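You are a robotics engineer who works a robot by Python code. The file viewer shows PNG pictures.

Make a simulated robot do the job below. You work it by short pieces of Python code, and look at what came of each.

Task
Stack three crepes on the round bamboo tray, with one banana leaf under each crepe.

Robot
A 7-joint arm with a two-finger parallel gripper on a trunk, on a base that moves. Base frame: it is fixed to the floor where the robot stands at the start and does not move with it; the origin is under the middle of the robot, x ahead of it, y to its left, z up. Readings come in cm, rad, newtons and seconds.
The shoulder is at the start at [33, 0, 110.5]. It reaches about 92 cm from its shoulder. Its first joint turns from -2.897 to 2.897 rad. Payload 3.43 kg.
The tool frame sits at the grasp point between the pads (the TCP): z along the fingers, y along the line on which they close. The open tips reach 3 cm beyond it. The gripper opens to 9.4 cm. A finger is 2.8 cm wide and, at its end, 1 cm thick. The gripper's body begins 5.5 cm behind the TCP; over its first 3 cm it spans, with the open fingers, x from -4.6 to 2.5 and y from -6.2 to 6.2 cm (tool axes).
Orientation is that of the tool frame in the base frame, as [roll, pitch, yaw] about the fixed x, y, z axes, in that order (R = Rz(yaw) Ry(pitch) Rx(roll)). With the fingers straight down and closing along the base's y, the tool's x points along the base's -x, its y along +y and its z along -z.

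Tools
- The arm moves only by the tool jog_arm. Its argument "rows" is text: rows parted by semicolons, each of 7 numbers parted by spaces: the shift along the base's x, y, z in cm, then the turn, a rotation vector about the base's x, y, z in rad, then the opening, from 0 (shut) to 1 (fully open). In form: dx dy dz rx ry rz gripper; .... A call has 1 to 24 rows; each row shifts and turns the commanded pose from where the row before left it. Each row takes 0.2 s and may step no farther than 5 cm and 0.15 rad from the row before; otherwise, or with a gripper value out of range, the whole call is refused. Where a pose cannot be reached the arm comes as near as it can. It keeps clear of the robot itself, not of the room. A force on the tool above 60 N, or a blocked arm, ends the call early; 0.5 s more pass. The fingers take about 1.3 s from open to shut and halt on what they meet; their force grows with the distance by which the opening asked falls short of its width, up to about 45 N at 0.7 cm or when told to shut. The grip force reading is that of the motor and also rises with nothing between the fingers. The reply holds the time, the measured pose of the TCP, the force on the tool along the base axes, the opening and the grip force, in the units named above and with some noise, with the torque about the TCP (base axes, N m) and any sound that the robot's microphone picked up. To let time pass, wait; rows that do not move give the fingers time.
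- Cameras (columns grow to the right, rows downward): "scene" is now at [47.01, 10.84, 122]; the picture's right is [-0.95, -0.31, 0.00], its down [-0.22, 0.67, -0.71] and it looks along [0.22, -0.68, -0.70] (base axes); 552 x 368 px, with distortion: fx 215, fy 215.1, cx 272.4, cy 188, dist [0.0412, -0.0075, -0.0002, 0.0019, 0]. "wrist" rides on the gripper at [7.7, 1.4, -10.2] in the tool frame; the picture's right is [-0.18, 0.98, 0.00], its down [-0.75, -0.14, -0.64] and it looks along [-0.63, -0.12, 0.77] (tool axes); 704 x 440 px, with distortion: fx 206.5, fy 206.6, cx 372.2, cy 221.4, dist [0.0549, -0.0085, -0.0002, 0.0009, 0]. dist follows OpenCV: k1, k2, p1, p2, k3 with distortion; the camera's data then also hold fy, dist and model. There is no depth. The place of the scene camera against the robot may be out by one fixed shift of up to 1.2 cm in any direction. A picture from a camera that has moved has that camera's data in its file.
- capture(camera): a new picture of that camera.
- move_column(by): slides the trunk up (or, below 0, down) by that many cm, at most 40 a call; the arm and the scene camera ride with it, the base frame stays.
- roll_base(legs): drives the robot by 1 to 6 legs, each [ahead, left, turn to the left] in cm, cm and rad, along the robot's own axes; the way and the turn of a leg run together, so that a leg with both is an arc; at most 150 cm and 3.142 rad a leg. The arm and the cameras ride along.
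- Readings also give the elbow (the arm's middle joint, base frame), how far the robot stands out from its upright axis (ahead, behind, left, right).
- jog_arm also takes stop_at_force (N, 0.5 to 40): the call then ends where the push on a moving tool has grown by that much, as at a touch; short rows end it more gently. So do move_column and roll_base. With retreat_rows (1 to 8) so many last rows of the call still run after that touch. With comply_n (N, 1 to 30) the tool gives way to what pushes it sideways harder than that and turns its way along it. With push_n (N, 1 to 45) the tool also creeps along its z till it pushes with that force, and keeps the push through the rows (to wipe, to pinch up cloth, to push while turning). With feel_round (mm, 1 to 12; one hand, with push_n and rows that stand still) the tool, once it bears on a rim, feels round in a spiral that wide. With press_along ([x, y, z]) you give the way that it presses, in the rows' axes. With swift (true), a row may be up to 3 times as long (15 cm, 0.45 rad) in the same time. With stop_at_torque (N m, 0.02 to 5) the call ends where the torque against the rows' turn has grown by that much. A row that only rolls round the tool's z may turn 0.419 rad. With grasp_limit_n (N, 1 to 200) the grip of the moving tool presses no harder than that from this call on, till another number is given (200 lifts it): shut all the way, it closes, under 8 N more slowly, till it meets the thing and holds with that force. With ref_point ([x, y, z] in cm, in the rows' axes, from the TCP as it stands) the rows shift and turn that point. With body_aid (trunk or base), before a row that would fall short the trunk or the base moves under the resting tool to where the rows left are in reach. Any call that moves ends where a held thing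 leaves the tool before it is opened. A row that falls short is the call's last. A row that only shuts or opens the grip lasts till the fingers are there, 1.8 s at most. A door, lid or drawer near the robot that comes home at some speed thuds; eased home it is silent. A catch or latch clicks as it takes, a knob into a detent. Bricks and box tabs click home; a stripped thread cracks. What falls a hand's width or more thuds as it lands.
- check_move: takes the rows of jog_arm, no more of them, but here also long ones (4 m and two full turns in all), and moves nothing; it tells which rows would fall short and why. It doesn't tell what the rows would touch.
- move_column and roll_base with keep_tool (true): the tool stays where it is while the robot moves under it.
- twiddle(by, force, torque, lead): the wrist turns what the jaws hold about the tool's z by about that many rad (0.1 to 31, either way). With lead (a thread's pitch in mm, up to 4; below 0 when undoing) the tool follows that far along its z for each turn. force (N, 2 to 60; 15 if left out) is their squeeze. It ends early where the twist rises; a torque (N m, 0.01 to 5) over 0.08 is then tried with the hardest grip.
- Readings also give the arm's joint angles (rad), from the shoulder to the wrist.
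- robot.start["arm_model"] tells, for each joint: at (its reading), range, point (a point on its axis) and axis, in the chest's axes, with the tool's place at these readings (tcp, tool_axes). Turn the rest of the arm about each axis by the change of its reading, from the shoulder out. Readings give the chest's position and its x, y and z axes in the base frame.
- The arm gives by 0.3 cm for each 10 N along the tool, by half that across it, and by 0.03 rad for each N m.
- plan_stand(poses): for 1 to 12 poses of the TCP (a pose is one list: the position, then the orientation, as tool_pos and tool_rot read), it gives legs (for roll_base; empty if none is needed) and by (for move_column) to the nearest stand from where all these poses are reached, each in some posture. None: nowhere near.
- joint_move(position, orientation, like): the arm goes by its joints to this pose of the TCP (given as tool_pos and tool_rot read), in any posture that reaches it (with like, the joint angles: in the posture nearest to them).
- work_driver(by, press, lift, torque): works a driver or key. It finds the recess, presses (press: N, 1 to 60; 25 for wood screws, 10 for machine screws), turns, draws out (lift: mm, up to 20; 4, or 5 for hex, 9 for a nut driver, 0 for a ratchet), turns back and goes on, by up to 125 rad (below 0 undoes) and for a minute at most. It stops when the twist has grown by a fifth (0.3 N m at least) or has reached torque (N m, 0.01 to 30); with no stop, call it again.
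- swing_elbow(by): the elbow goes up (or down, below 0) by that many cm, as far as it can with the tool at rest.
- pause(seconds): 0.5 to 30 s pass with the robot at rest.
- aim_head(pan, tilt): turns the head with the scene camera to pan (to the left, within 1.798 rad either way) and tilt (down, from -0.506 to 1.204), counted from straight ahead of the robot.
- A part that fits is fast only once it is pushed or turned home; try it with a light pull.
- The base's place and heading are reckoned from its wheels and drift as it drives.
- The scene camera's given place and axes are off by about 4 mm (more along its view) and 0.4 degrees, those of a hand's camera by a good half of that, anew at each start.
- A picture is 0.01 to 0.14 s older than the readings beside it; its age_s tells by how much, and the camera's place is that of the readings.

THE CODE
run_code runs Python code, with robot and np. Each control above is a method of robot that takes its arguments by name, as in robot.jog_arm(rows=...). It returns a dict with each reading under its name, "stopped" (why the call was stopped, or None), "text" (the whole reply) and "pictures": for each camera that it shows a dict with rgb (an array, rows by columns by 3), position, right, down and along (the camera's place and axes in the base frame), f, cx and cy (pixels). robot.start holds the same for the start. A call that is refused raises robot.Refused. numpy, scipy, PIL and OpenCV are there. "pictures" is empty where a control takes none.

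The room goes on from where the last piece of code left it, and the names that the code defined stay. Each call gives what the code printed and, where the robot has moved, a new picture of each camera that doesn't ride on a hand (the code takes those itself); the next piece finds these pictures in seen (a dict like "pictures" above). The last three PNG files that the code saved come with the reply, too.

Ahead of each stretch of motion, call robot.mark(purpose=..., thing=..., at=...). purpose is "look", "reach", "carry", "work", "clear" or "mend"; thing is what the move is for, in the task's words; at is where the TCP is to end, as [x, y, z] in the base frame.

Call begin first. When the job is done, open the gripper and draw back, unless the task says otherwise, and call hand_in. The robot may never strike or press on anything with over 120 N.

Request:
begin()

```text
The code runs in /workdir/runs/start0.
clock: 0.0
tool_pos: [29.29, -46.04, 115.35]
tool_rot: [3.14, -0.001, 3.142]
force: [0.3, 0.1, 0.4]
wrist_torque: [0.02, -0.02, 0.02]
opening: 9.37
grip_force: 0.0
joint angles: [2.468, 1.792, -1.016, 1.874, 1.983, -2.011, -0.436]
elbow: [7.15, -24.81, 120.79]
trunk travel left (down, up): [-30.0, 31.0]
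robot x, y, heading: [0.26, -0.08, 0.001]
stands out: [52.1, 45.0, 29.0, 52.3]
chest position: [32.87, 0.0, 110.5]
chest axes: [[1.0, 0.0, 0.0], [0.0, 1.0, 0.0001], [0.0, -0.0001, 1.0]]
head pan, tilt: [-1.257, 0.78]
at 0 s; pictures: scene
```

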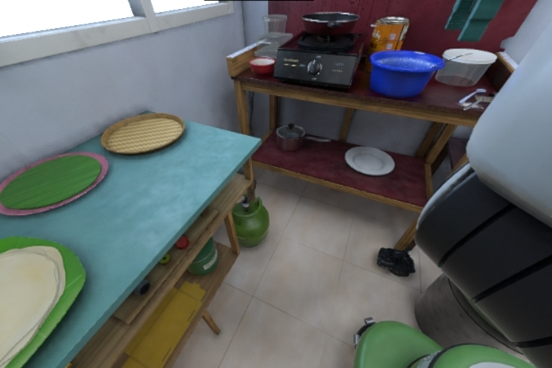

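```python
import numpy as np, json
from PIL import Image
s=robot.start
for k,v in s.items():
    if k!='pictures': print(k, v if k!='text' else '')
for k,p in s['pictures'].items():
    print(k,{a:b for a,b in p.items() if a!='rgb'})
print([m for m in dir(robot) if not m.startswith('_')])
w=robot.capture(camera='wrist')
print(w['text'])
p=w['pictures']['wrist']
print({a:b for a,b in p.items() if a!='rgb'})
Image.fromarray(p['rgb']).save('w0.png')
Image.fromarray(s['pictures']['scene']['rgb']).resize((1656,1104),Image.LANCZOS).save('s0.png')
```

```text
stopped None
text 
clock 0.0
tool_pos [29.29, -46.04, 115.35]
tool_rot [3.14, -0.001, 3.142]
force [0.3, 0.1, 0.4]
wrist_torque [0.02, -0.02, 0.02]
opening 9.37
grip_force 0.0
joint angles [2.468, 1.792, -1.016, 1.874, 1.983, -2.011, -0.436]
elbow [7.15, -24.81, 120.79]
trunk travel left (down, up) [-30.0, 31.0]
robot x, y, heading [0.26, -0.08, 0.001]
stands out [52.1, 45.0, 29.0, 52.3]
chest position [32.87, 0.0, 110.5]
chest axes [[1.0, 0.0, 0.0], [0.0, 1.0, 0.0001], [0.0, -0.0001, 1.0]]
head pan, tilt [-1.257, 0.78]
arm_model {'at': [2.46842, 1.79193, -1.01508, 1.87466, 1.98322, -2.0101, -0.43633], 'range': [[-2.86234, 2.86234], [-1.15192, 2.16421], [-2.56563, 2.56563], [0.03491, 2.56563], [-2.86234, 2.86234], [-2.00713, 2.00713], [-3.00197, 3.00197]], 'point': [[0.0, 0.01, 10.02], [0.0, 0.01, 0.02], [-8.49, -6.76, 2.46], [-25.98, -24.78, 10.09], [-19.38, -31.65, 15.94], [-3.77, -46.07, 25.46], [-3.77, -46.08, 18.46]], 'axis': [[0.0, -0.0001, -1.0], [-0.6235, 0.7818, -0.0001], [-0.7628, -0.6083, 0.2194], [-0.1832, 0.5287, 0.8288], [0.82, -0.3828, 0.4255], [-0.4233, -0.906, 0.0007], [-0.0001, -0.0007, -1.0]], 'slides': [False, False, False, False, False, False, False], 'tcp': [-3.77, -46.09, 4.96], 'tool_axes': [[-1.0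, 0.0007, 0.0001], [0.0007, 1.0, -0.0007], [-0.0001, -0.0007, -1.0]]}
scene {'position': array([ 47.01,  10.84, 122.  ]), 'right': array([-0.9513, -0.3084,  0.    ]), 'down': array([-0.2169,  0.6692, -0.7108]), 'along': array([ 0.2192, -0.6761, -0.7034]), 'f': 215.0, 'cx': 272.4, 'cy': 188.0, 'fy': 215.1, 'dist': array([ 0.0412, -0.0075, -0.0002,  0.0019,  0.    ]), 'model': 'radial', 'age_s': 0.017}
wrist {'position': array([ 21.49, -44.57, 125.6 ]), 'right': array([0.185 , 0.9828, 0.0019]), 'down': array([ 0.7529, -0.1431,  0.6425]), 'along': array([ 0.6316, -0.1175, -0.7663]), 'f': 206.5, 'cx': 372.2, 'cy': 221.4, 'fy': 206.6, 'dist': array([ 0.0549, -0.0085, -0.0002,  0.0009,  0.    ]), 'model': 'radial', 'age_s': 0.036}
['Refused', 'start']
taken
{'position': array([ 21.49, -44.57, 125.6 ]), 'right': array([0.185 , 0.9828, 0.0019]), 'down': array([ 0.7529, -0.1431,  0.6425]), 'along': array([ 0.6316, -0.1175, -0.7663]), 'f': 206.5, 'cx': 372.2, 'cy': 221.4, 'fy': 206.6, 'dist': array([ 0.0549, -0.0085, -0.0002,  0.0009,  0.    ]), 'model': 'radial', 'age_s': 0.036}
at 0 s; pictures: w0.png, s0.png
```

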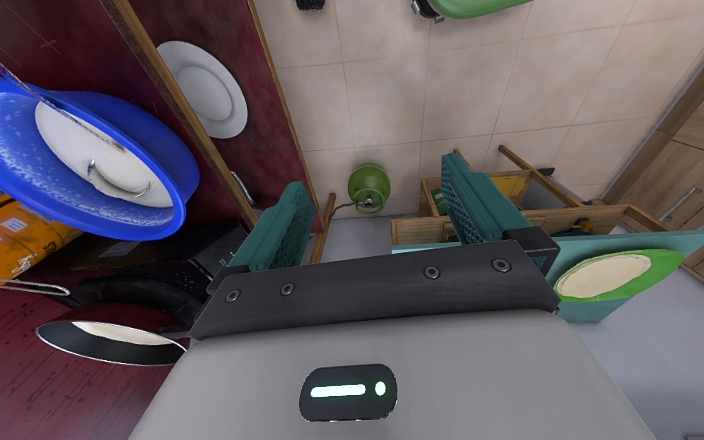

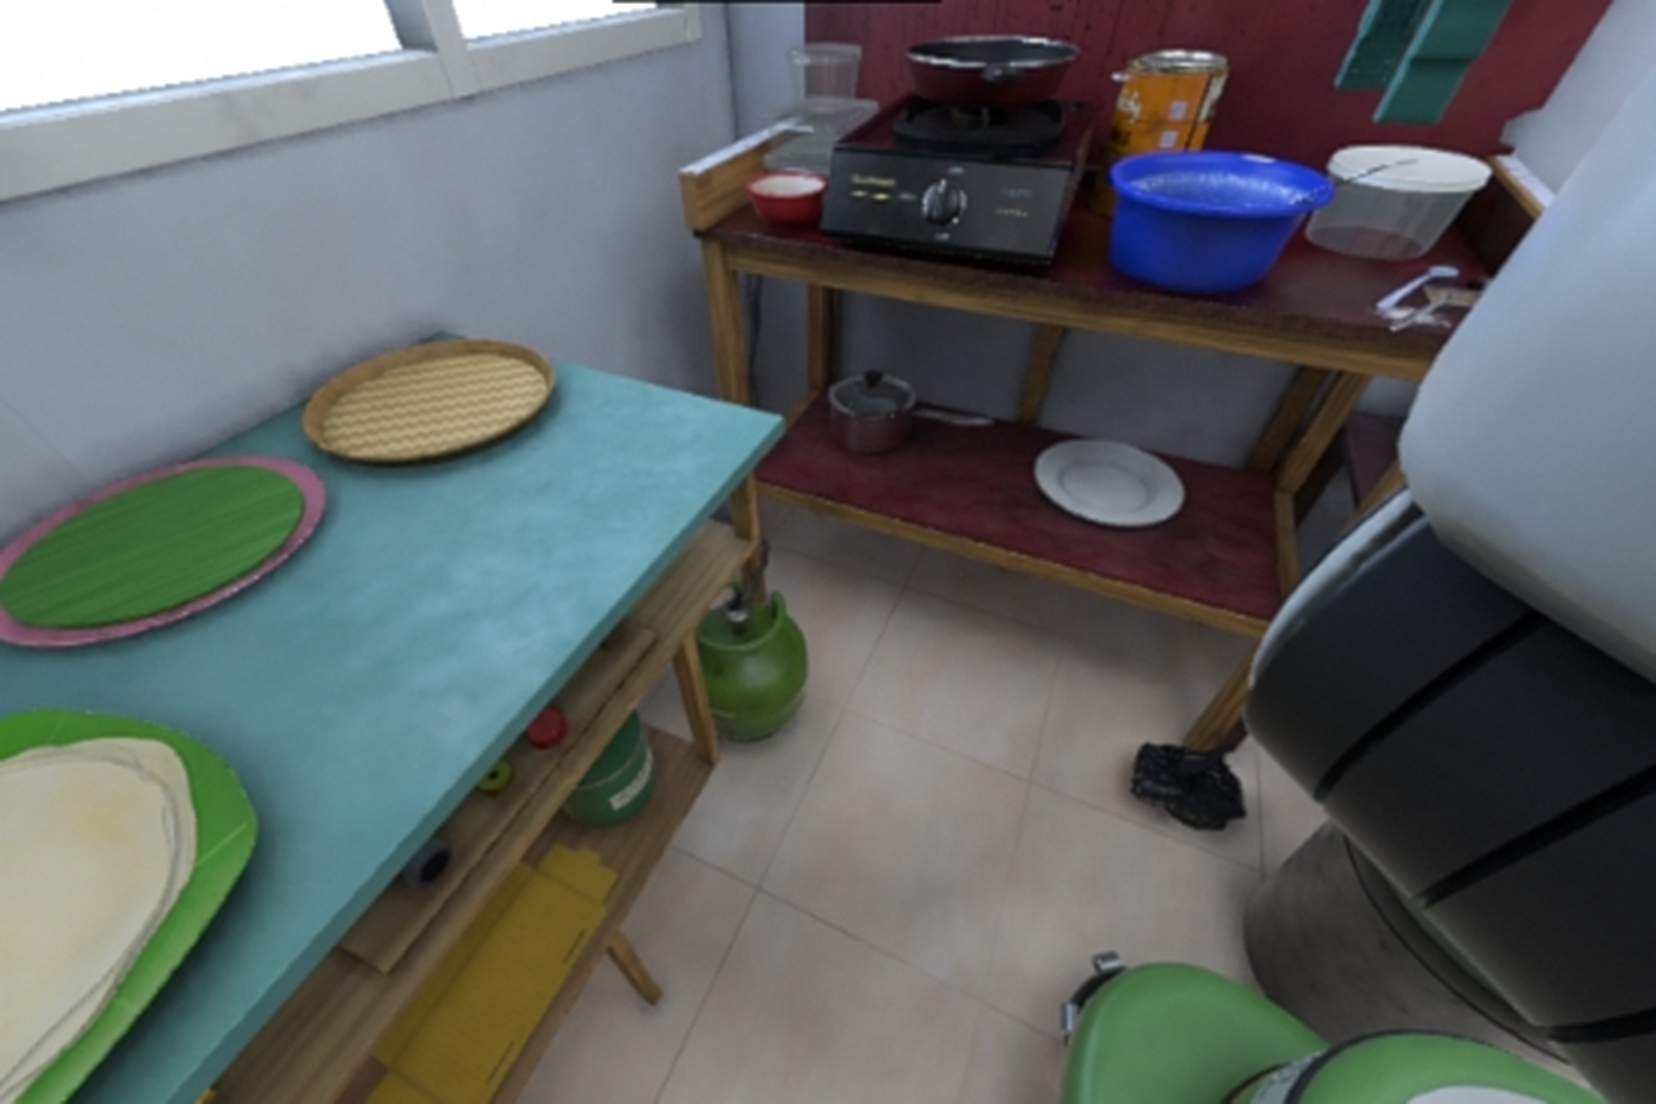

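```python
import cv2
from scipy.spatial.transform import Rotation as Rot
def ray(p,u,v):
    K=np.array([[p['f'],0,p['cx']],[0,p['fy'],p['cy']],[0,0,1.]])
    n=cv2.undistortPointsIter(np.array([[[u,v]]],float),K,np.array(p['dist']),None,None,(cv2.TERM_CRITERIA_COUNT|cv2.TERM_CRITERIA_EPS,100,1e-9))[0,0]
    d=n[0]*np.array(p['right'])+n[1]*np.array(p['down'])+np.array(p['along'])
    return np.array(p['position'],float),d/np.linalg.norm(d)
def onz(p,u,v,z):
    o,d=ray(p,u,v); return o+d*(z-o[2])/d[2]
def proj(p,X):
    X=np.atleast_2d(np.array(X,float))-p['position']
    c=np.stack([X@p['right'],X@p['down'],X@p['along']],1)
    K=np.array([[p['f'],0,p['cx']],[0,p['fy'],p['cy']],[0,0,1.]])
    return cv2.projectPoints(c,np.zeros(3),np.zeros(3),K,np.array(p['dist']))[0][:,0]
def tri(obs):
    A=np.zeros((3,3));b=np.zeros(3)
    for p,u,v in obs:
        o,d=ray(p,u,v);M=np.eye(3)-np.outer(d,d);A+=M;b+=M@o
    X=np.linalg.solve(A,b)
    return X,[np.round(proj(p,X)[0]-[u,v],1) for p,u,v in obs]
def save(p,name,s=3,box=None):
    im=Image.fromarray(p['rgb'])
    if box: im=im.crop(box)
    im.resize((int(im.width*s),int(im.height*s)),Image.LANCZOS).save(name)
def show(r):
    print(r['text'])
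S0=robot.start['pictures']['scene'];W0=p
robot.mark(purpose='look',thing='crepes, banana leaves and bamboo tray',at=[29.3,-46,115.4])
r=robot.aim_head(pan=-0.25,tilt=0.75)
show(r)
S1=robot.capture(camera='scene')['pictures']['scene']
print({a:b for a,b in S1.items() if a!='rgb'})
save(S1,'s1.png')
```

```text
clock: 1.7
tool_pos: [29.29, -46.04, 115.35]
tool_rot: [3.14, -0.001, 3.142]
force: [-0.2, 0.1, -1.2]
wrist_torque: [0.01, 0.01, 0.02]
opening: 9.37
grip_force: 0.1
joint angles: [2.468, 1.792, -1.016, 1.874, 1.983, -2.011, -0.436]
elbow: [7.15, -24.81, 120.79]
trunk travel left (down, up): [-30.0, 31.0]
robot x, y, heading: [0.26, -0.08, 0.001]
stands out: [55.4, 45.0, 29.0, 52.3]
chest position: [32.87, 0.0, 110.5]
chest axes: [[1.0, 0.0, 0.0], [0.0, 1.0, 0.0001], [0.0, -0.0001, 1.0]]
head pan, tilt: [-0.248, 0.749]
{'position': array([ 53.18,  17.21, 122.28]), 'right': array([-2.461e-01, -9.693e-01, -1.000e-04]), 'down': array([-0.6603,  0.1677, -0.7321]), 'along': array([ 0.7096, -0.1801, -0.6812]), 'f': 215.0, 'cx': 272.4, 'cy': 188.0, 'fy': 215.1, 'dist': array([ 0.0412, -0.0075, -0.0002,  0.0019,  0.    ]), 'model': 'radial', 'age_s': 0.018}
at 2 s; pictures: scene, s1.png
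```

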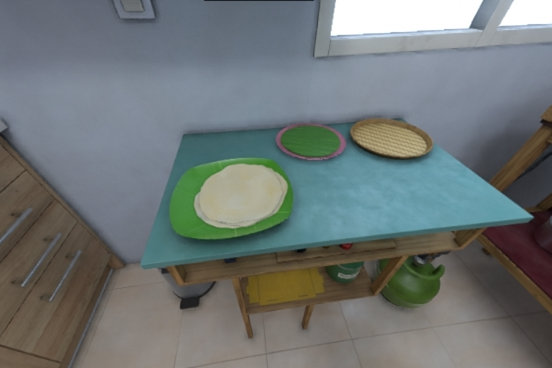

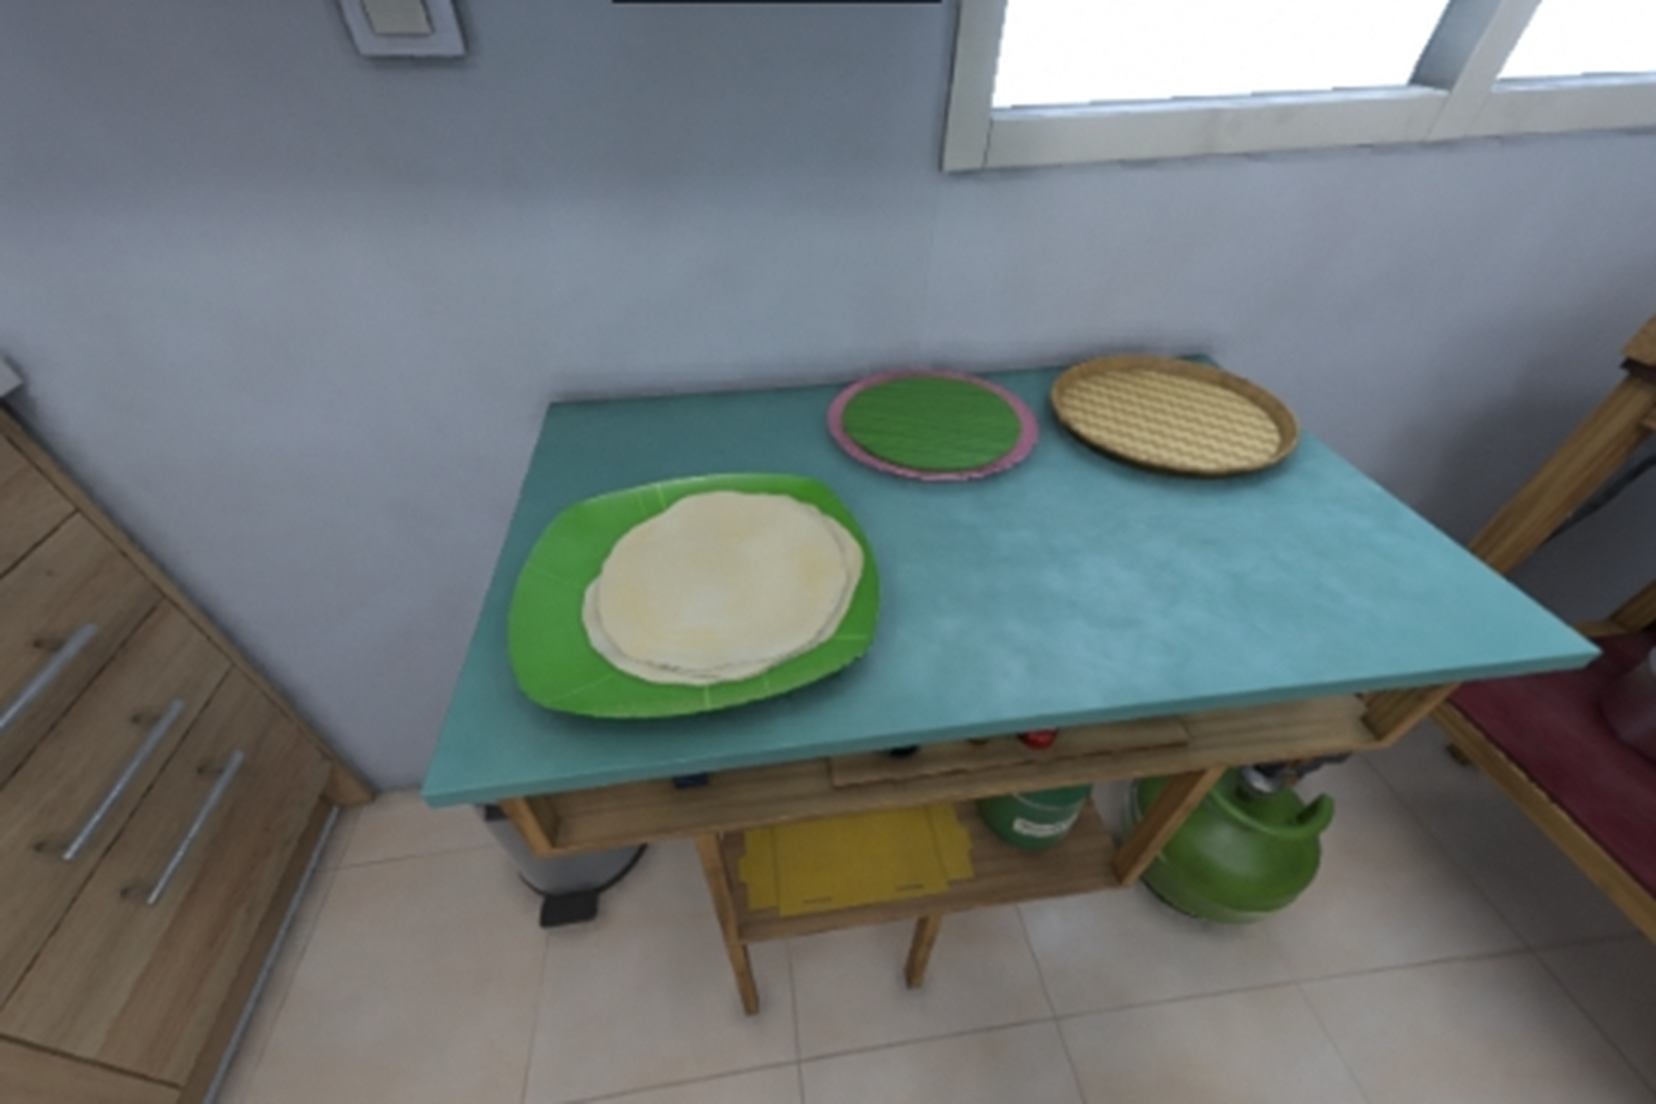

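```python
save(S1,'a.png',8,(155,145,310,250))
save(S1,'b.png',8,(265,105,445,175))
save(W0,'c.png',5,(380,190,704,340))
# table near right corner
X,e=tri([(S0,783/3-.5,419/3-.5),(S1,1601/3-.5,651/3-.5)]);print(X,e)
X,e=tri([(S0,783/3-.5,419/3-.5),(S1,1601/3-.5,651/3-.5),(W0,392,251)]);print(X,e)
X,e=tri([(S1,423/3-.5,795/3-.5),(W0,703,232)]);print(X,e)
for z in (70,75,80):
    print(z,[np.round(onz(S1,u/3-.5,v/3-.5,z),1) for u,v in [(423,795),(1601,651),(549,403),(1205,355)]])
```

```text
[ 70.88371254 -49.36567762  81.86598763] [array([-0.1, -0.4]), array([-0.3,  0.5])]
[ 70.14978236 -47.50643874  82.84318153] [array([-0.1,  0.3]), array([0.4, 1.8]), array([-0.2,  1.5])]
[80.83860216 38.30269245 79.98920679] [array([-1.3,  3. ]), array([-1.4,  1.9])]
70 [array([88.2, 43.1, 70. ]), array([ 76.2, -69.2,  70. ]), array([155.7,  36.2,  70. ]), array([144. , -76.6,  70. ])]
75 [array([84.8, 40.7, 75. ]), array([ 74., -61.,  75.]), array([145.9,  34.3,  75. ]), array([135.3, -67.7,  75. ])]
80 [array([81.5, 38.2, 80. ]), array([ 71.8, -52.7,  80. ]), array([136.1,  32.5,  80. ]), array([126.6, -58.7,  80. ])]
at 2 s; pictures: a.png, b.png, c.png
```

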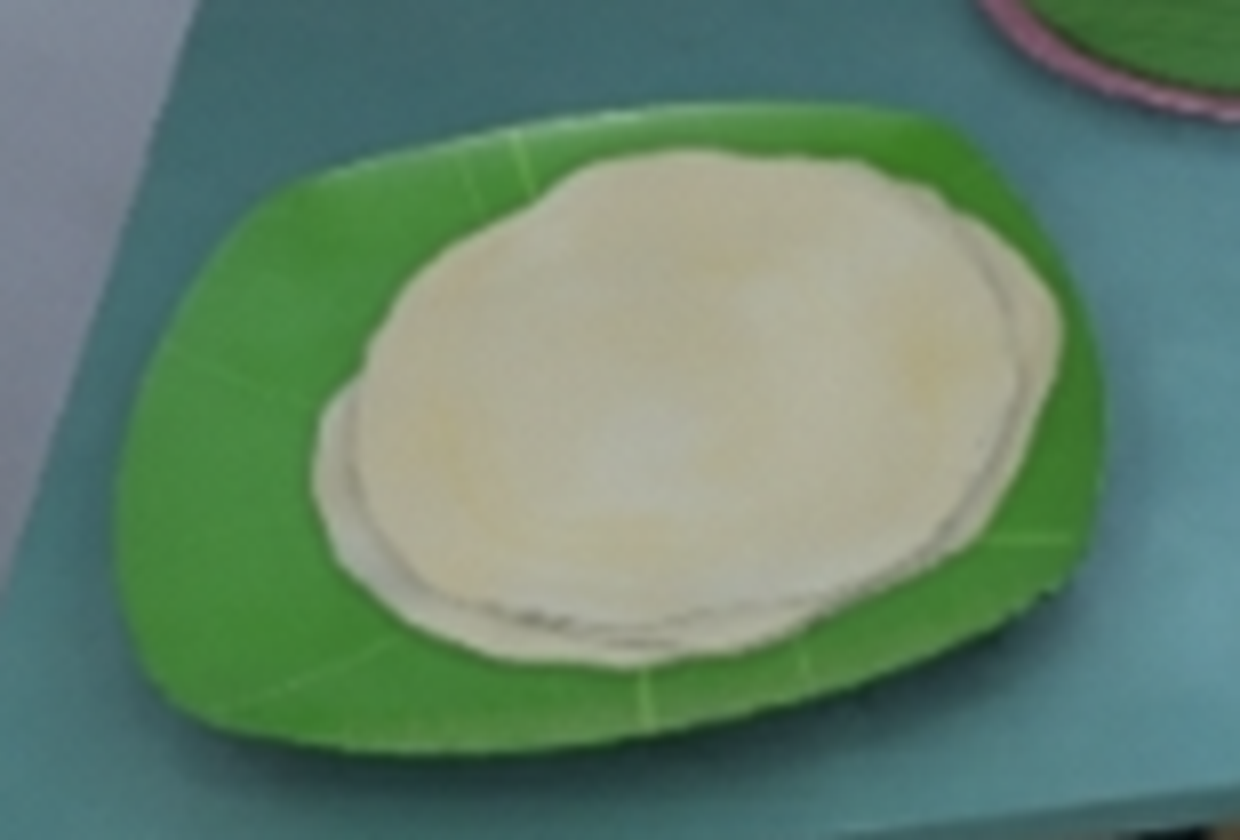

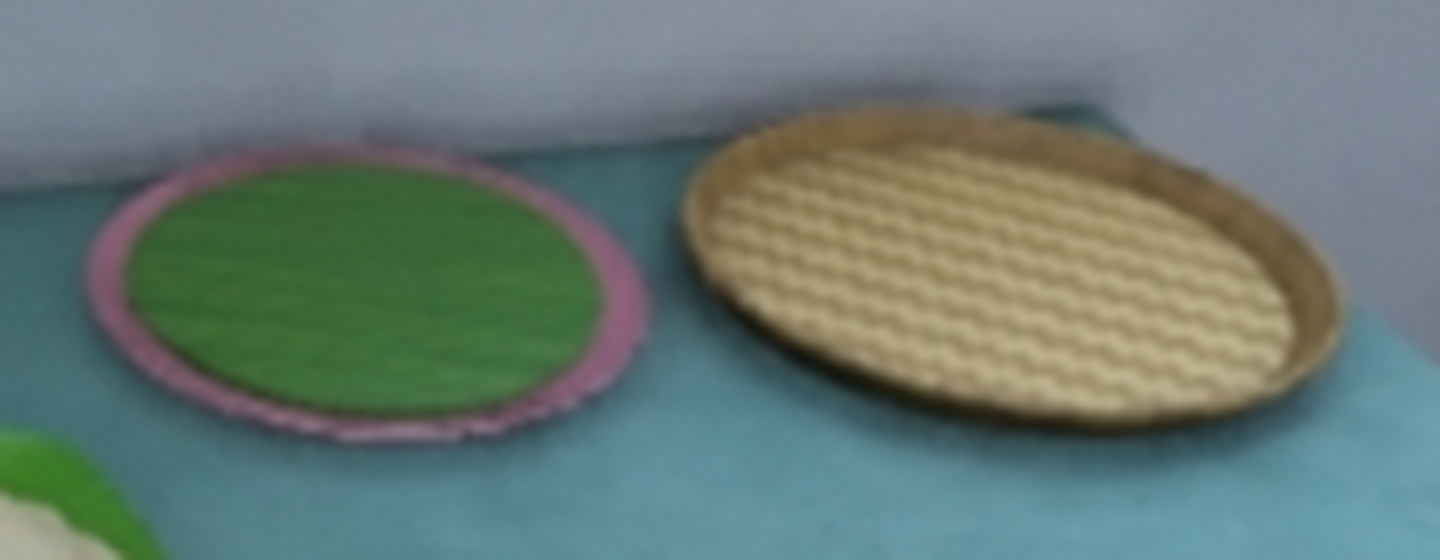

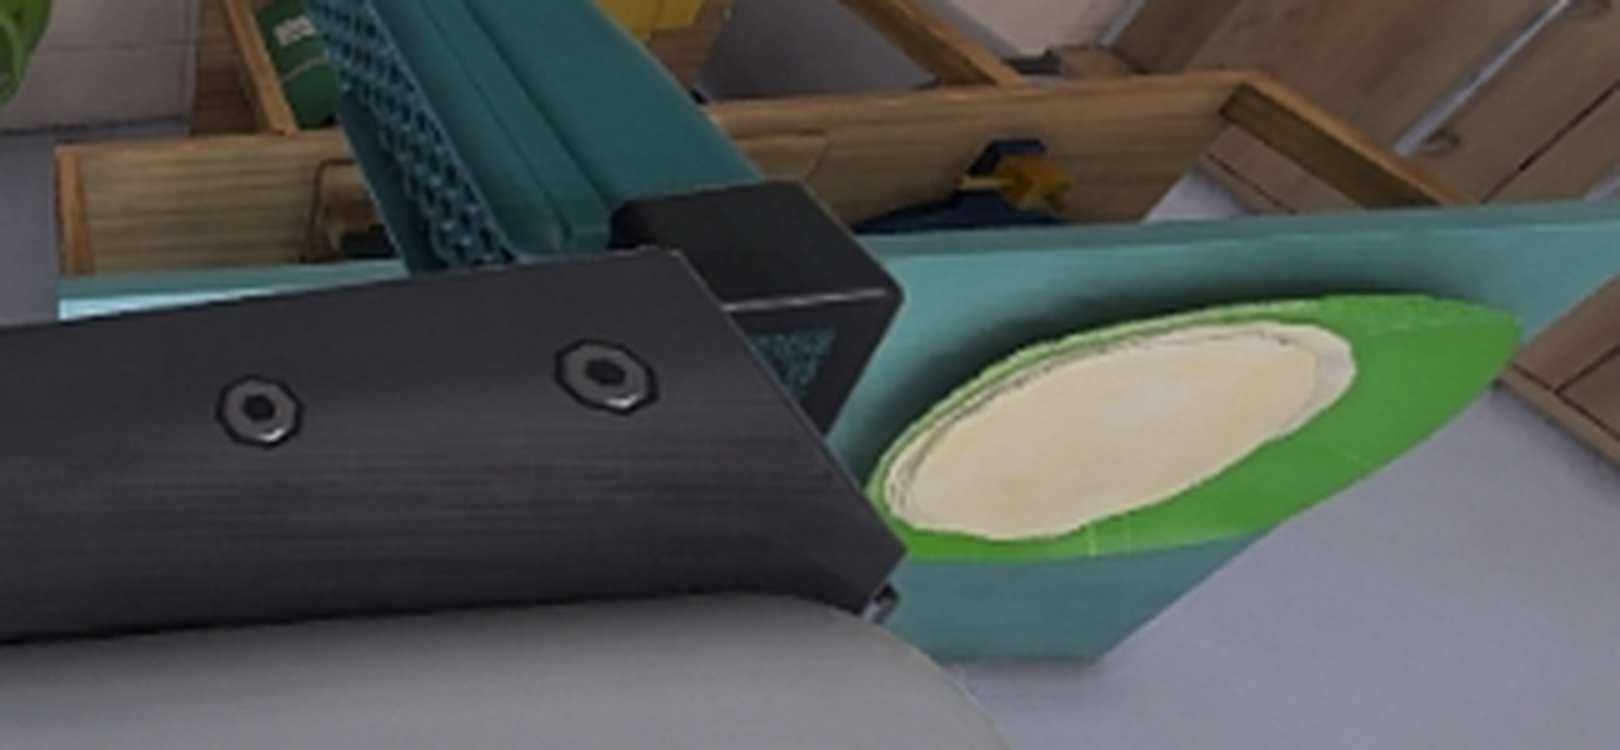

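```python
def topview(p,z,x0,x1,y0,y1,s=10):
    xs=np.arange(x1,x0,-1/s);ys=np.arange(y1,y0,-1/s)
    X,Y=np.meshgrid(xs,ys,indexing='ij')
    P=np.stack([X.ravel(),Y.ravel(),np.full(X.size,z)],1)-p['position']
    c=np.stack([P@p['right'],P@p['down'],P@p['along']],1)
    x=c[:,0]/c[:,2];y=c[:,1]/c[:,2];r2=x*x+y*y;k1,k2,p1,p2,k3=p['dist']
    f=1+k1*r2+k2*r2*r2
    u=(x*f+2*p1*x*y+p2*(r2+2*x*x))*p['f']+p['cx'];v=(y*f+p1*(r2+2*y*y)+2*p2*x*y)*p['fy']+p['cy']
    bad=(c[:,2]<=0)|(r2>5);u[bad]=-10
    im=cv2.remap(np.ascontiguousarray(p['rgb']),u.reshape(X.shape).astype('f4'),v.reshape(X.shape).astype('f4'),cv2.INTER_CUBIC)
    return im
def grid(im,x0,x1,y0,y1,s=10,step=5):
    im=im.copy()
    for x in np.arange(np.ceil(x0/step)*step,x1,step):
        r=int((x1-x)*s);cv2.line(im,(0,r),(12,r),(255,255,0),1);cv2.putText(im,'%g'%x,(14,r+4),0,.4,(255,255,0),1)
        for y in np.arange(np.ceil(y0/step)*step,y1,step):
            cv2.circle(im,(int((y1-y)*s),r),1,(255,0,0),-1)
    for y in np.arange(np.ceil(y0/step)*step,y1,step):
        c=int((y1-y)*s);cv2.line(im,(c,0),(c,12),(255,255,0),1);cv2.putText(im,'%g'%y,(c-8,24),0,.4,(255,255,0),1)
    return im
def tv(p,z,b,name,s=10,step=5):
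    Image.fromarray(grid(topview(p,z,*b,s),*b,s,step)).save(name)
tv(S1,82.5,(60,140,-65,45),'a.png',12)
tv(S0,82.5,(60,140,-65,45),'b.png',12)
for ps in ([[95,18,84,3.14,0,3.14],[118,-13,84,3.14,0,3.14],[115,-41,84,3.14,0,3.14],[115,-41,105,3.14,0,3.14]],):
    print(robot.plan_stand(poses=ps)['text'])
```

```text
legs: [[30.0, -22.5, 0.0]]
by: 0.0
at 2 s; pictures: scene, a.png, b.png
```

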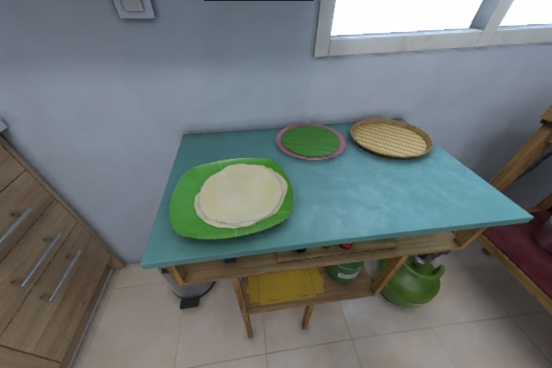

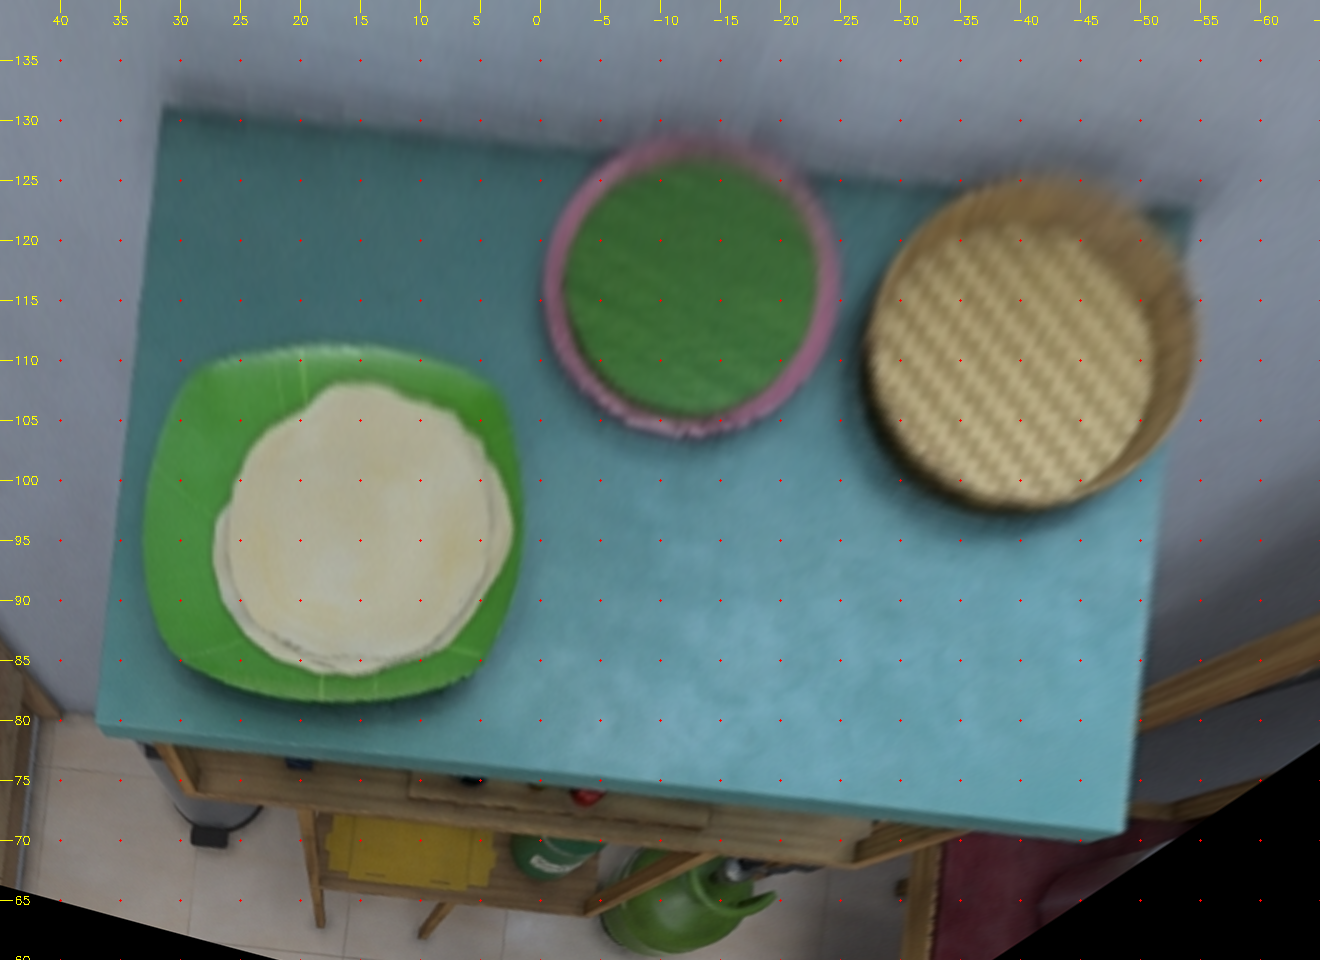

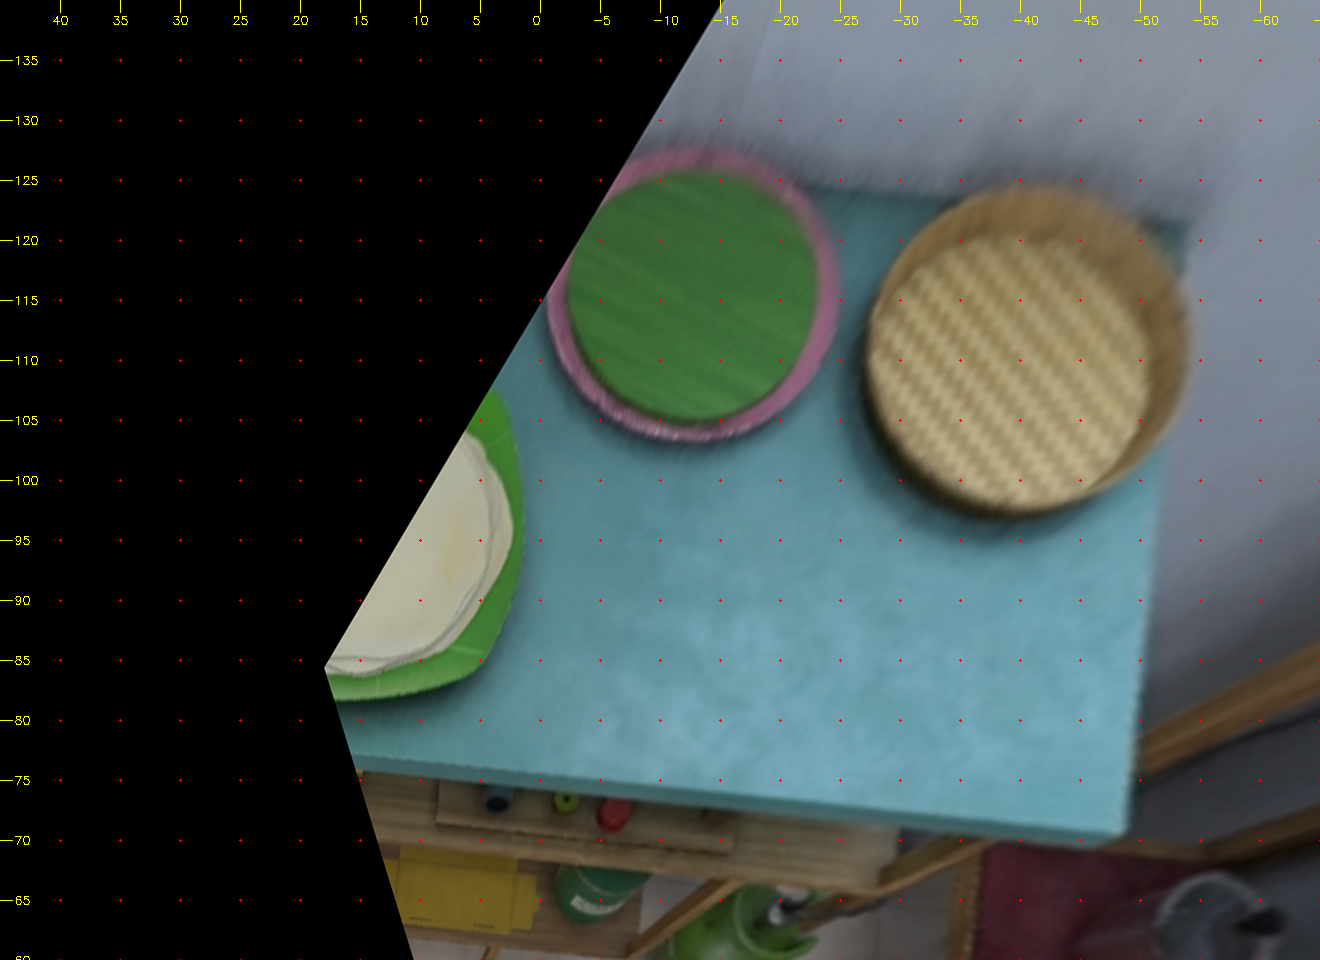

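```python
print('legs',onz(S1,750/3,1012/3,0),onz(S1,915/3,985/3,0), onz(S0,655/3,1000/3,0))
print('leg tri',tri([(S1,915/3,985/3),(S0,655/3,1000/3)]))
print('shelf corner',tri([(S1,1125/3,884/3),(S0,714/3,765/3)]))
print('upper shelf corner',tri([(S1,1385/3,745/3),(S0,755/3,562/3)]))
print('base',[onz(S0,u/3,v/3,z).round(1) for u,v in [(1065,1060),(1170,965),(1105,960)] for z in (5,20)])
print('base tri',tri([(S0,1105/3,960/3),(W0,414,6)]))
print('stove tbl',[onz(S0,u/3,v/3,z).round(1) for u,v in [(700,235),(1450,345)] for z in (80,90)])
print('plate',tri([(S0,1110/3,482/3),(W0,203,90)]))
print('blue',tri([(S0,1112/3,175/3),(W0,170,236)]))
print('bag',onz(S0,1190/3,790/3,0))
print('gas',onz(S0,750/3,690/3,8))
tv(W0,0,(-40,140,-120,80),'a.png',5,10)
tv(S0,0,(-40,140,-120,80),'b.png',5,10)
print(robot.start['arm_model'])
```

```text
legs [82.62189998 20.7826234   0.        ] [79.67100317 -5.76278035  0.        ] [79.30458875 -5.26911092  0.        ]
leg tri (array([79.02995678, -5.20817296,  1.91024036]), [array([-0.2,  0.7]), array([-0.3, -0.6])])
shelf corner (array([ 75.85192429, -28.85696105,  35.11002486]), [array([-0.2,  0.9]), array([-0.3, -0.7])])
upper shelf corner (array([ 70.44357238, -36.62028099,  71.83561521]), [array([-0.1,  4.7]), array([-2. , -2.9])])
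base [array([ 18.8, -16.6,   5. ]), array([ 22.4, -13.1,  20. ]), array([  3.8, -34. ,   5. ]), array([  9.4, -28.2,  20. ]), array([ 13.3, -31.4,   5. ]), array([ 17.6, -26. ,  20. ])]
base tri (array([ 15.51173186, -27.86829544,  14.35236326]), [array([1.2, 0.9]), array([-0.5,  2.1])])
stove tbl [array([ 107.9, -105.8,   80. ]), array([ 93.4, -78. ,  90. ]), array([ -7.2, -94.9,  80. ]), array([  5.7, -69.7,  90. ])]
plate (array([  24.0407975 , -100.20590654,   45.76663837]), [array([1. , 0.7]), array([0.3, 2.5])])
blue (array([ 40.60414016, -83.51558302,  99.33128231]), [array([0.7, 1.6]), array([-0.9,  3.4])])
bag [ -3.75117174 -69.05238913   0.        ]
gas [ 84.37347343 -58.68691562   8.        ]
{'at': [2.46842, 1.79193, -1.01508, 1.87466, 1.98322, -2.0101, -0.43633], 'range': [[-2.86234, 2.86234], [-1.15192, 2.16421], [-2.56563, 2.56563], [0.03491, 2.56563], [-2.86234, 2.86234], [-2.00713, 2.00713], [-3.00197, 3.00197]], 'point': [[0.0, 0.01, 10.02], [0.0, 0.01, 0.02], [-8.49, -6.76, 2.46], [-25.98, -24.78, 10.09], [-19.38, -31.65, 15.94], [-3.77, -46.07, 25.46], [-3.77, -46.08, 18.46]], 'axis': [[0.0, -0.0001, -1.0], [-0.6235, 0.7818, -0.0001], [-0.7628, -0.6083, 0.2194], [-0.1832, 0.5287, 0.8288], [0.82, -0.3828, 0.4255], [-0.4233, -0.906, 0.0007], [-0.0001, -0.0007, -1.0]], 'slides': [False, False, False, False, False, False, False], 'tcp': [-3.77, -46.09, 4.96], 'tool_axes': [[-1.0, 0.0007, 0.0001], [0.0007, 1.0, -0.0007], [-0.0001, -0.0007, -1.0]]}
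at 2 s; pictures: a.png, b.png
```

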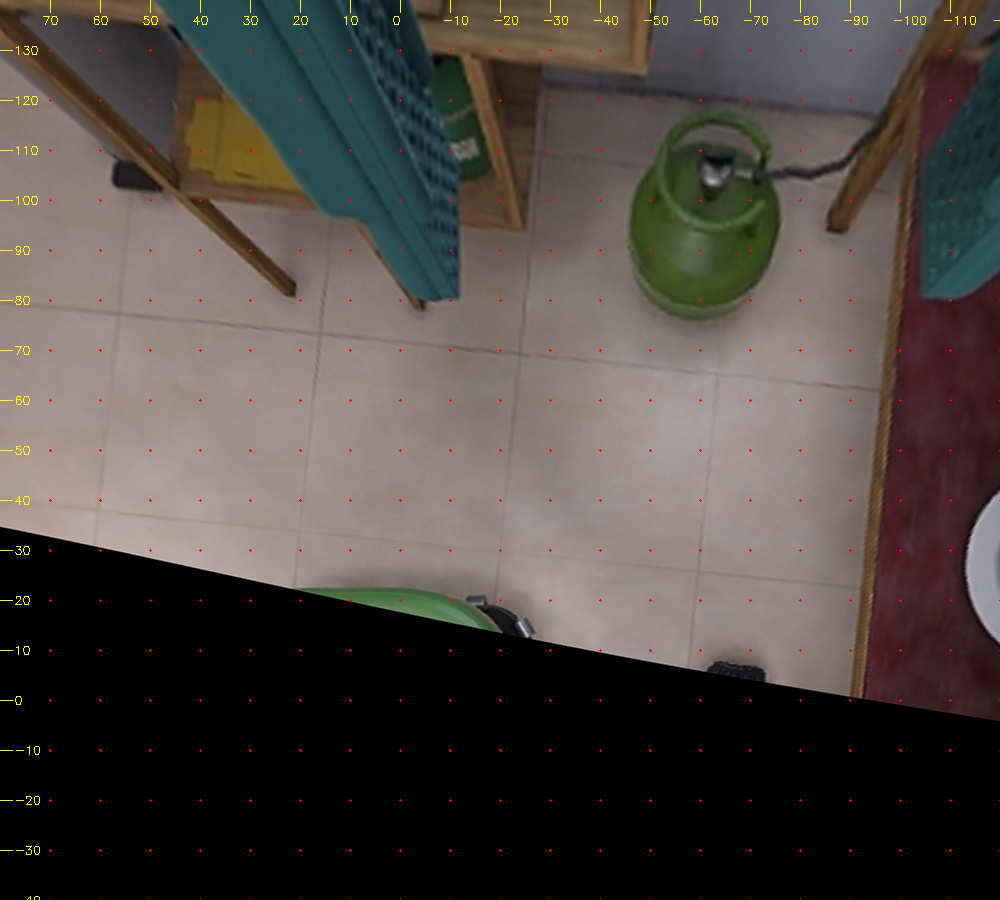

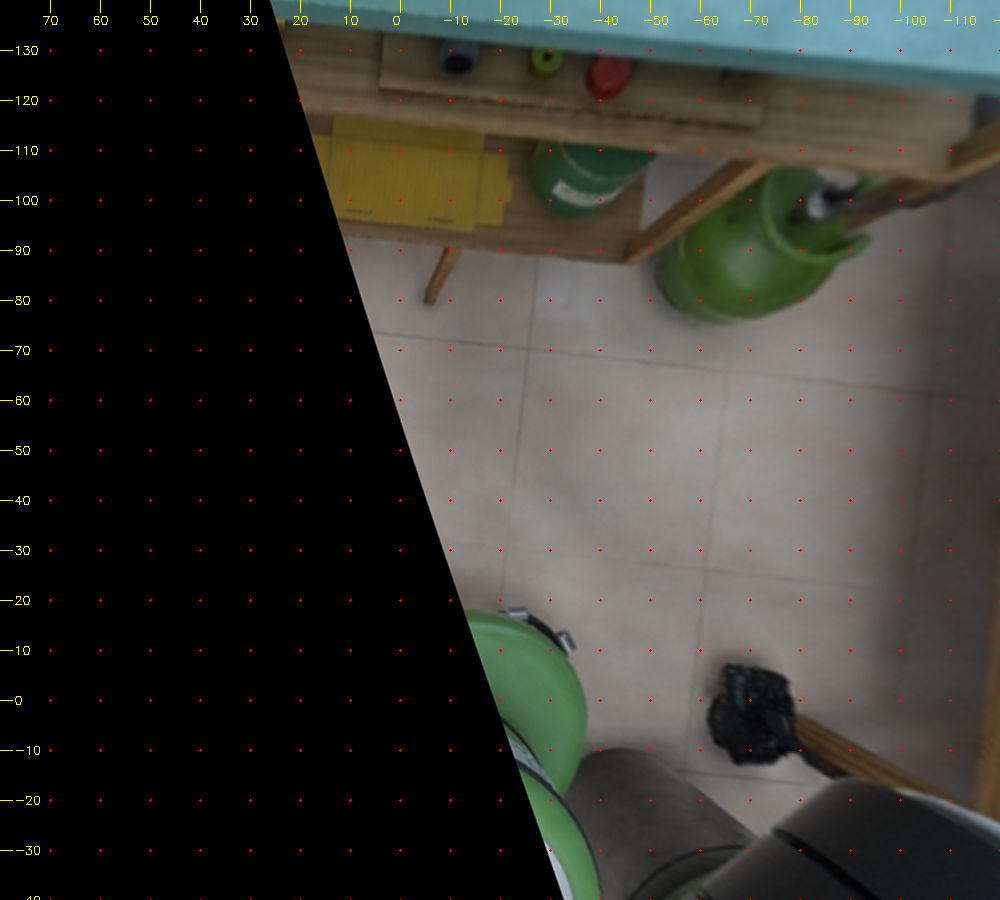

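```python
AM=robot.start['arm_model']
q0=np.array(AM['at']);PT=np.array(AM['point']);AX=np.array(AM['axis']);AX/=np.linalg.norm(AX,axis=1)[:,None];RG=np.array(AM['range'])
T0=np.array(AM['tcp']);R0=np.array(AM['tool_axes']).T
def fk(q):
    R=np.eye(3);t=np.zeros(3);pts=[];axs=[]
    for i in range(7):
        p_=R@PT[i]+t;a=R@AX[i];pts.append(p_);axs.append(a)
        Ri=Rot.from_rotvec(a*(q[i]-q0[i])).as_matrix()
        R=Ri@R;t=Ri@(t-p_)+p_
    return R@T0+t,R@R0,np.array(pts),np.array(axs)
def ikstep(q,P,Rm,it=60):
    q=q.copy()
    for _ in range(it):
        p_,R,pts,axs=fk(q)
        e=np.r_[(P-p_)/50,Rot.from_matrix(Rm@R.T).as_rotvec()]
        if np.linalg.norm(e)<1e-4:break
        J=np.r_[np.cross(axs,p_-pts).T/50,axs.T]
        free=np.ones(7)
        for _k in range(3):
            Jf=J*free
            dq=Jf.T@np.linalg.solve(Jf@Jf.T+1e-4*np.eye(6),e)
            hit=((q+dq<RG[:,0])|(q+dq>RG[:,1]))&(free>0)&((np.abs(q-RG[:,0])<1e-3)|(np.abs(q-RG[:,1])<1e-3))
            if not hit.any():break
            free[hit]=0
        dq*=min(1,.2/max(1e-9,np.abs(dq).max()))
        q=np.clip(q+dq,RG[:,0],RG[:,1])
    return q,np.linalg.norm(e)
def Rdown(yaw=0,tilt=0):
    # yaw about base z from the start orientation
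    return Rot.from_euler('z',yaw).as_matrix()@Rot.from_euler('y',tilt).as_matrix()@np.diag([-1.,1,-1])
def sim(q,chest,way):
    for P,Rm in way:
        p_,R,_,_=fk(q);P=np.array(P,float)-chest
        rv=Rot.from_matrix(Rm@R.T).as_rotvec();worst=0
        for s_ in np.linspace(0,1,21)[1:]:
            q,e=ikstep(q,p_+(P-p_)*s_,Rot.from_rotvec(rv*s_).as_matrix()@R);worst=max(worst,e)
        print((P+chest).round(0),q.round(2),'elbow',(fk(q)[2][3]+chest).round(0),'err %.3f'%worst)
    return q
for ch in ([63,-15,110.5],[65,-18,120],[65,-18,128]):
    print(ch)
    sim(q0,np.array(ch,float),[([110,-15,100],Rdown()),([116,-13,85],Rdown()),([116,-13,108],Rdown()),([118,-40,108],Rdown()),([111,-40,85],Rdown()),([96,15,100],Rdown()),([96,15,85],Rdown()),([88,15,108],Rdown())])
```

```text
[63, -15, 110.5]
[110. -15. 100.] [ 0.91  2.07 -1.63  2.06  1.99 -1.29  1.08] elbow [ 86. -39. 128.] err 0.000
[116. -13.  85.] [ 0.69  1.81 -1.93  1.87  1.71 -1.16  1.1 ] elbow [ 93. -36. 118.] err 0.000
[116. -13. 108.] [ 0.75  2.11 -1.58  1.72  2.1  -1.48  0.95] elbow [ 89. -34. 130.] err 0.000
[118. -40. 108.] [ 1.03  1.99 -1.61  1.38  1.99 -1.61  0.35] elbow [ 84. -42. 126.] err 0.000
[111. -40.  85.] [ 1.21  1.75 -1.88  1.82  1.67 -1.23  0.57] elbow [ 79. -48. 116.] err 0.000
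[ 96.  15. 100.] [ 0.23  2.03 -1.57  2.15  1.97 -1.32  1.87] elbow [ 96. -19. 127.] err 0.000
[96. 15. 85.] [ 0.14  1.83 -1.9   2.19  1.59 -1.16  2.  ] elbow [ 99. -17. 119.] err 0.000
[ 88.  15. 108.] [ 0.24  2.16 -1.31  2.23  2.19 -1.4   2.01] elbow [ 93. -19. 132.] err 0.000
[65, -18, 120]
[110. -15. 100.] [ 0.81  2.   -1.85  2.18  1.79 -1.11  1.26] elbow [ 91. -40. 134.] err 0.017
[116. -13.  85.] [ 0.6   1.7  -2.11  1.87  1.54 -1.01  1.25] elbow [ 97. -36. 123.] err 0.000
[116. -13. 108.] [ 0.71  2.05 -1.73  1.91  1.99 -1.28  1.1 ] elbow [ 93. -37. 137.] err 0.000
[118. -40. 108.] [ 1.08  1.96 -1.75  1.65  1.95 -1.37  0.49] elbow [ 85. -47. 134.] err 0.000
[111. -40.  85.] [ 1.16  1.69 -2.1   1.88  1.52 -1.04  0.71] elbow [ 83. -51. 122.] err 0.000
[ 96.  15. 100.] [ 0.11  1.8  -1.71  2.18  1.68 -1.33  2.04] elbow [101. -18. 128.] err 0.000
[96. 15. 85.] [ 0.05  1.57 -2.01  2.09  1.34 -1.2   2.09] elbow [102. -16. 118.] err 0.000
[ 88.  15. 108.] [ 0.08  1.92 -1.48  2.32  1.89 -1.4   2.23] elbow [100. -17. 133.] err 0.000
[65, -18, 128]
[110. -15. 100.] [ 0.75  1.87 -2.03  2.16  1.58 -1.03  1.34] elbow [ 94. -40. 137.] err 0.047
[116. -13.  85.] [ 0.55  1.56 -2.22  1.75  1.42 -0.94  1.26] elbow [ 98. -35. 125.] err 0.000
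[116. -13. 108.] [ 0.68  1.94 -1.87  1.95  1.83 -1.17  1.16] elbow [ 95. -37. 140.] err 0.000
[118. -40. 108.] [ 1.05  1.89 -1.89  1.68  1.87 -1.23  0.53] elbow [ 86. -47. 138.] err 0.000
[111. -40.  85.] [ 1.09  1.57 -2.23  1.76  1.43 -0.92  0.72] elbow [ 85. -49. 126.] err 0.000
[ 96.  15. 100.] [ 0.1   1.58 -1.8   2.16  1.45 -1.37  2.07] elbow [102. -18. 127.] err 0.000
[96. 15. 85.] [ 0.05  1.35 -2.06  1.96  1.16 -1.22  2.04] elbow [101. -17. 118.] err 0.000
[ 88.  15. 108.] [ 0.06  1.67 -1.61  2.36  1.61 -1.47  2.3 ] elbow [102. -16. 132.] err 0.000
at 2 s; pictures: none, as the robot has not moved
```

```python
X,e=tri([(S0,993/3,52/3),(W0,112,338)]);print('pan',X,e)
for z in (104,108,110): print(z,onz(S0,995/3,72/3,z))
print(tri([(S0,1050/3,262/3),(W0,150,250)]))
save(S0,'a.png',6,(250,0,460,110));save(W0,'b.png',4,(0,150,340,400))
```

```text
pan [  59.14513566 -106.9623046   106.86884387] [array([0.4, 2.9]), array([-3.1,  5.8])]
104 [  59.98872097 -118.93057119  104.        ]
108 [ 57.10456076 -90.09266648 108.        ]
110 [ 55.66248065 -75.67371413 110.        ]
(array([  46.97231879, -101.25071256,   87.5254106 ]), [array([-1.9, -9.7]), array([ 10.5, -16.9])])
at 2 s; pictures: a.png, b.png
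```

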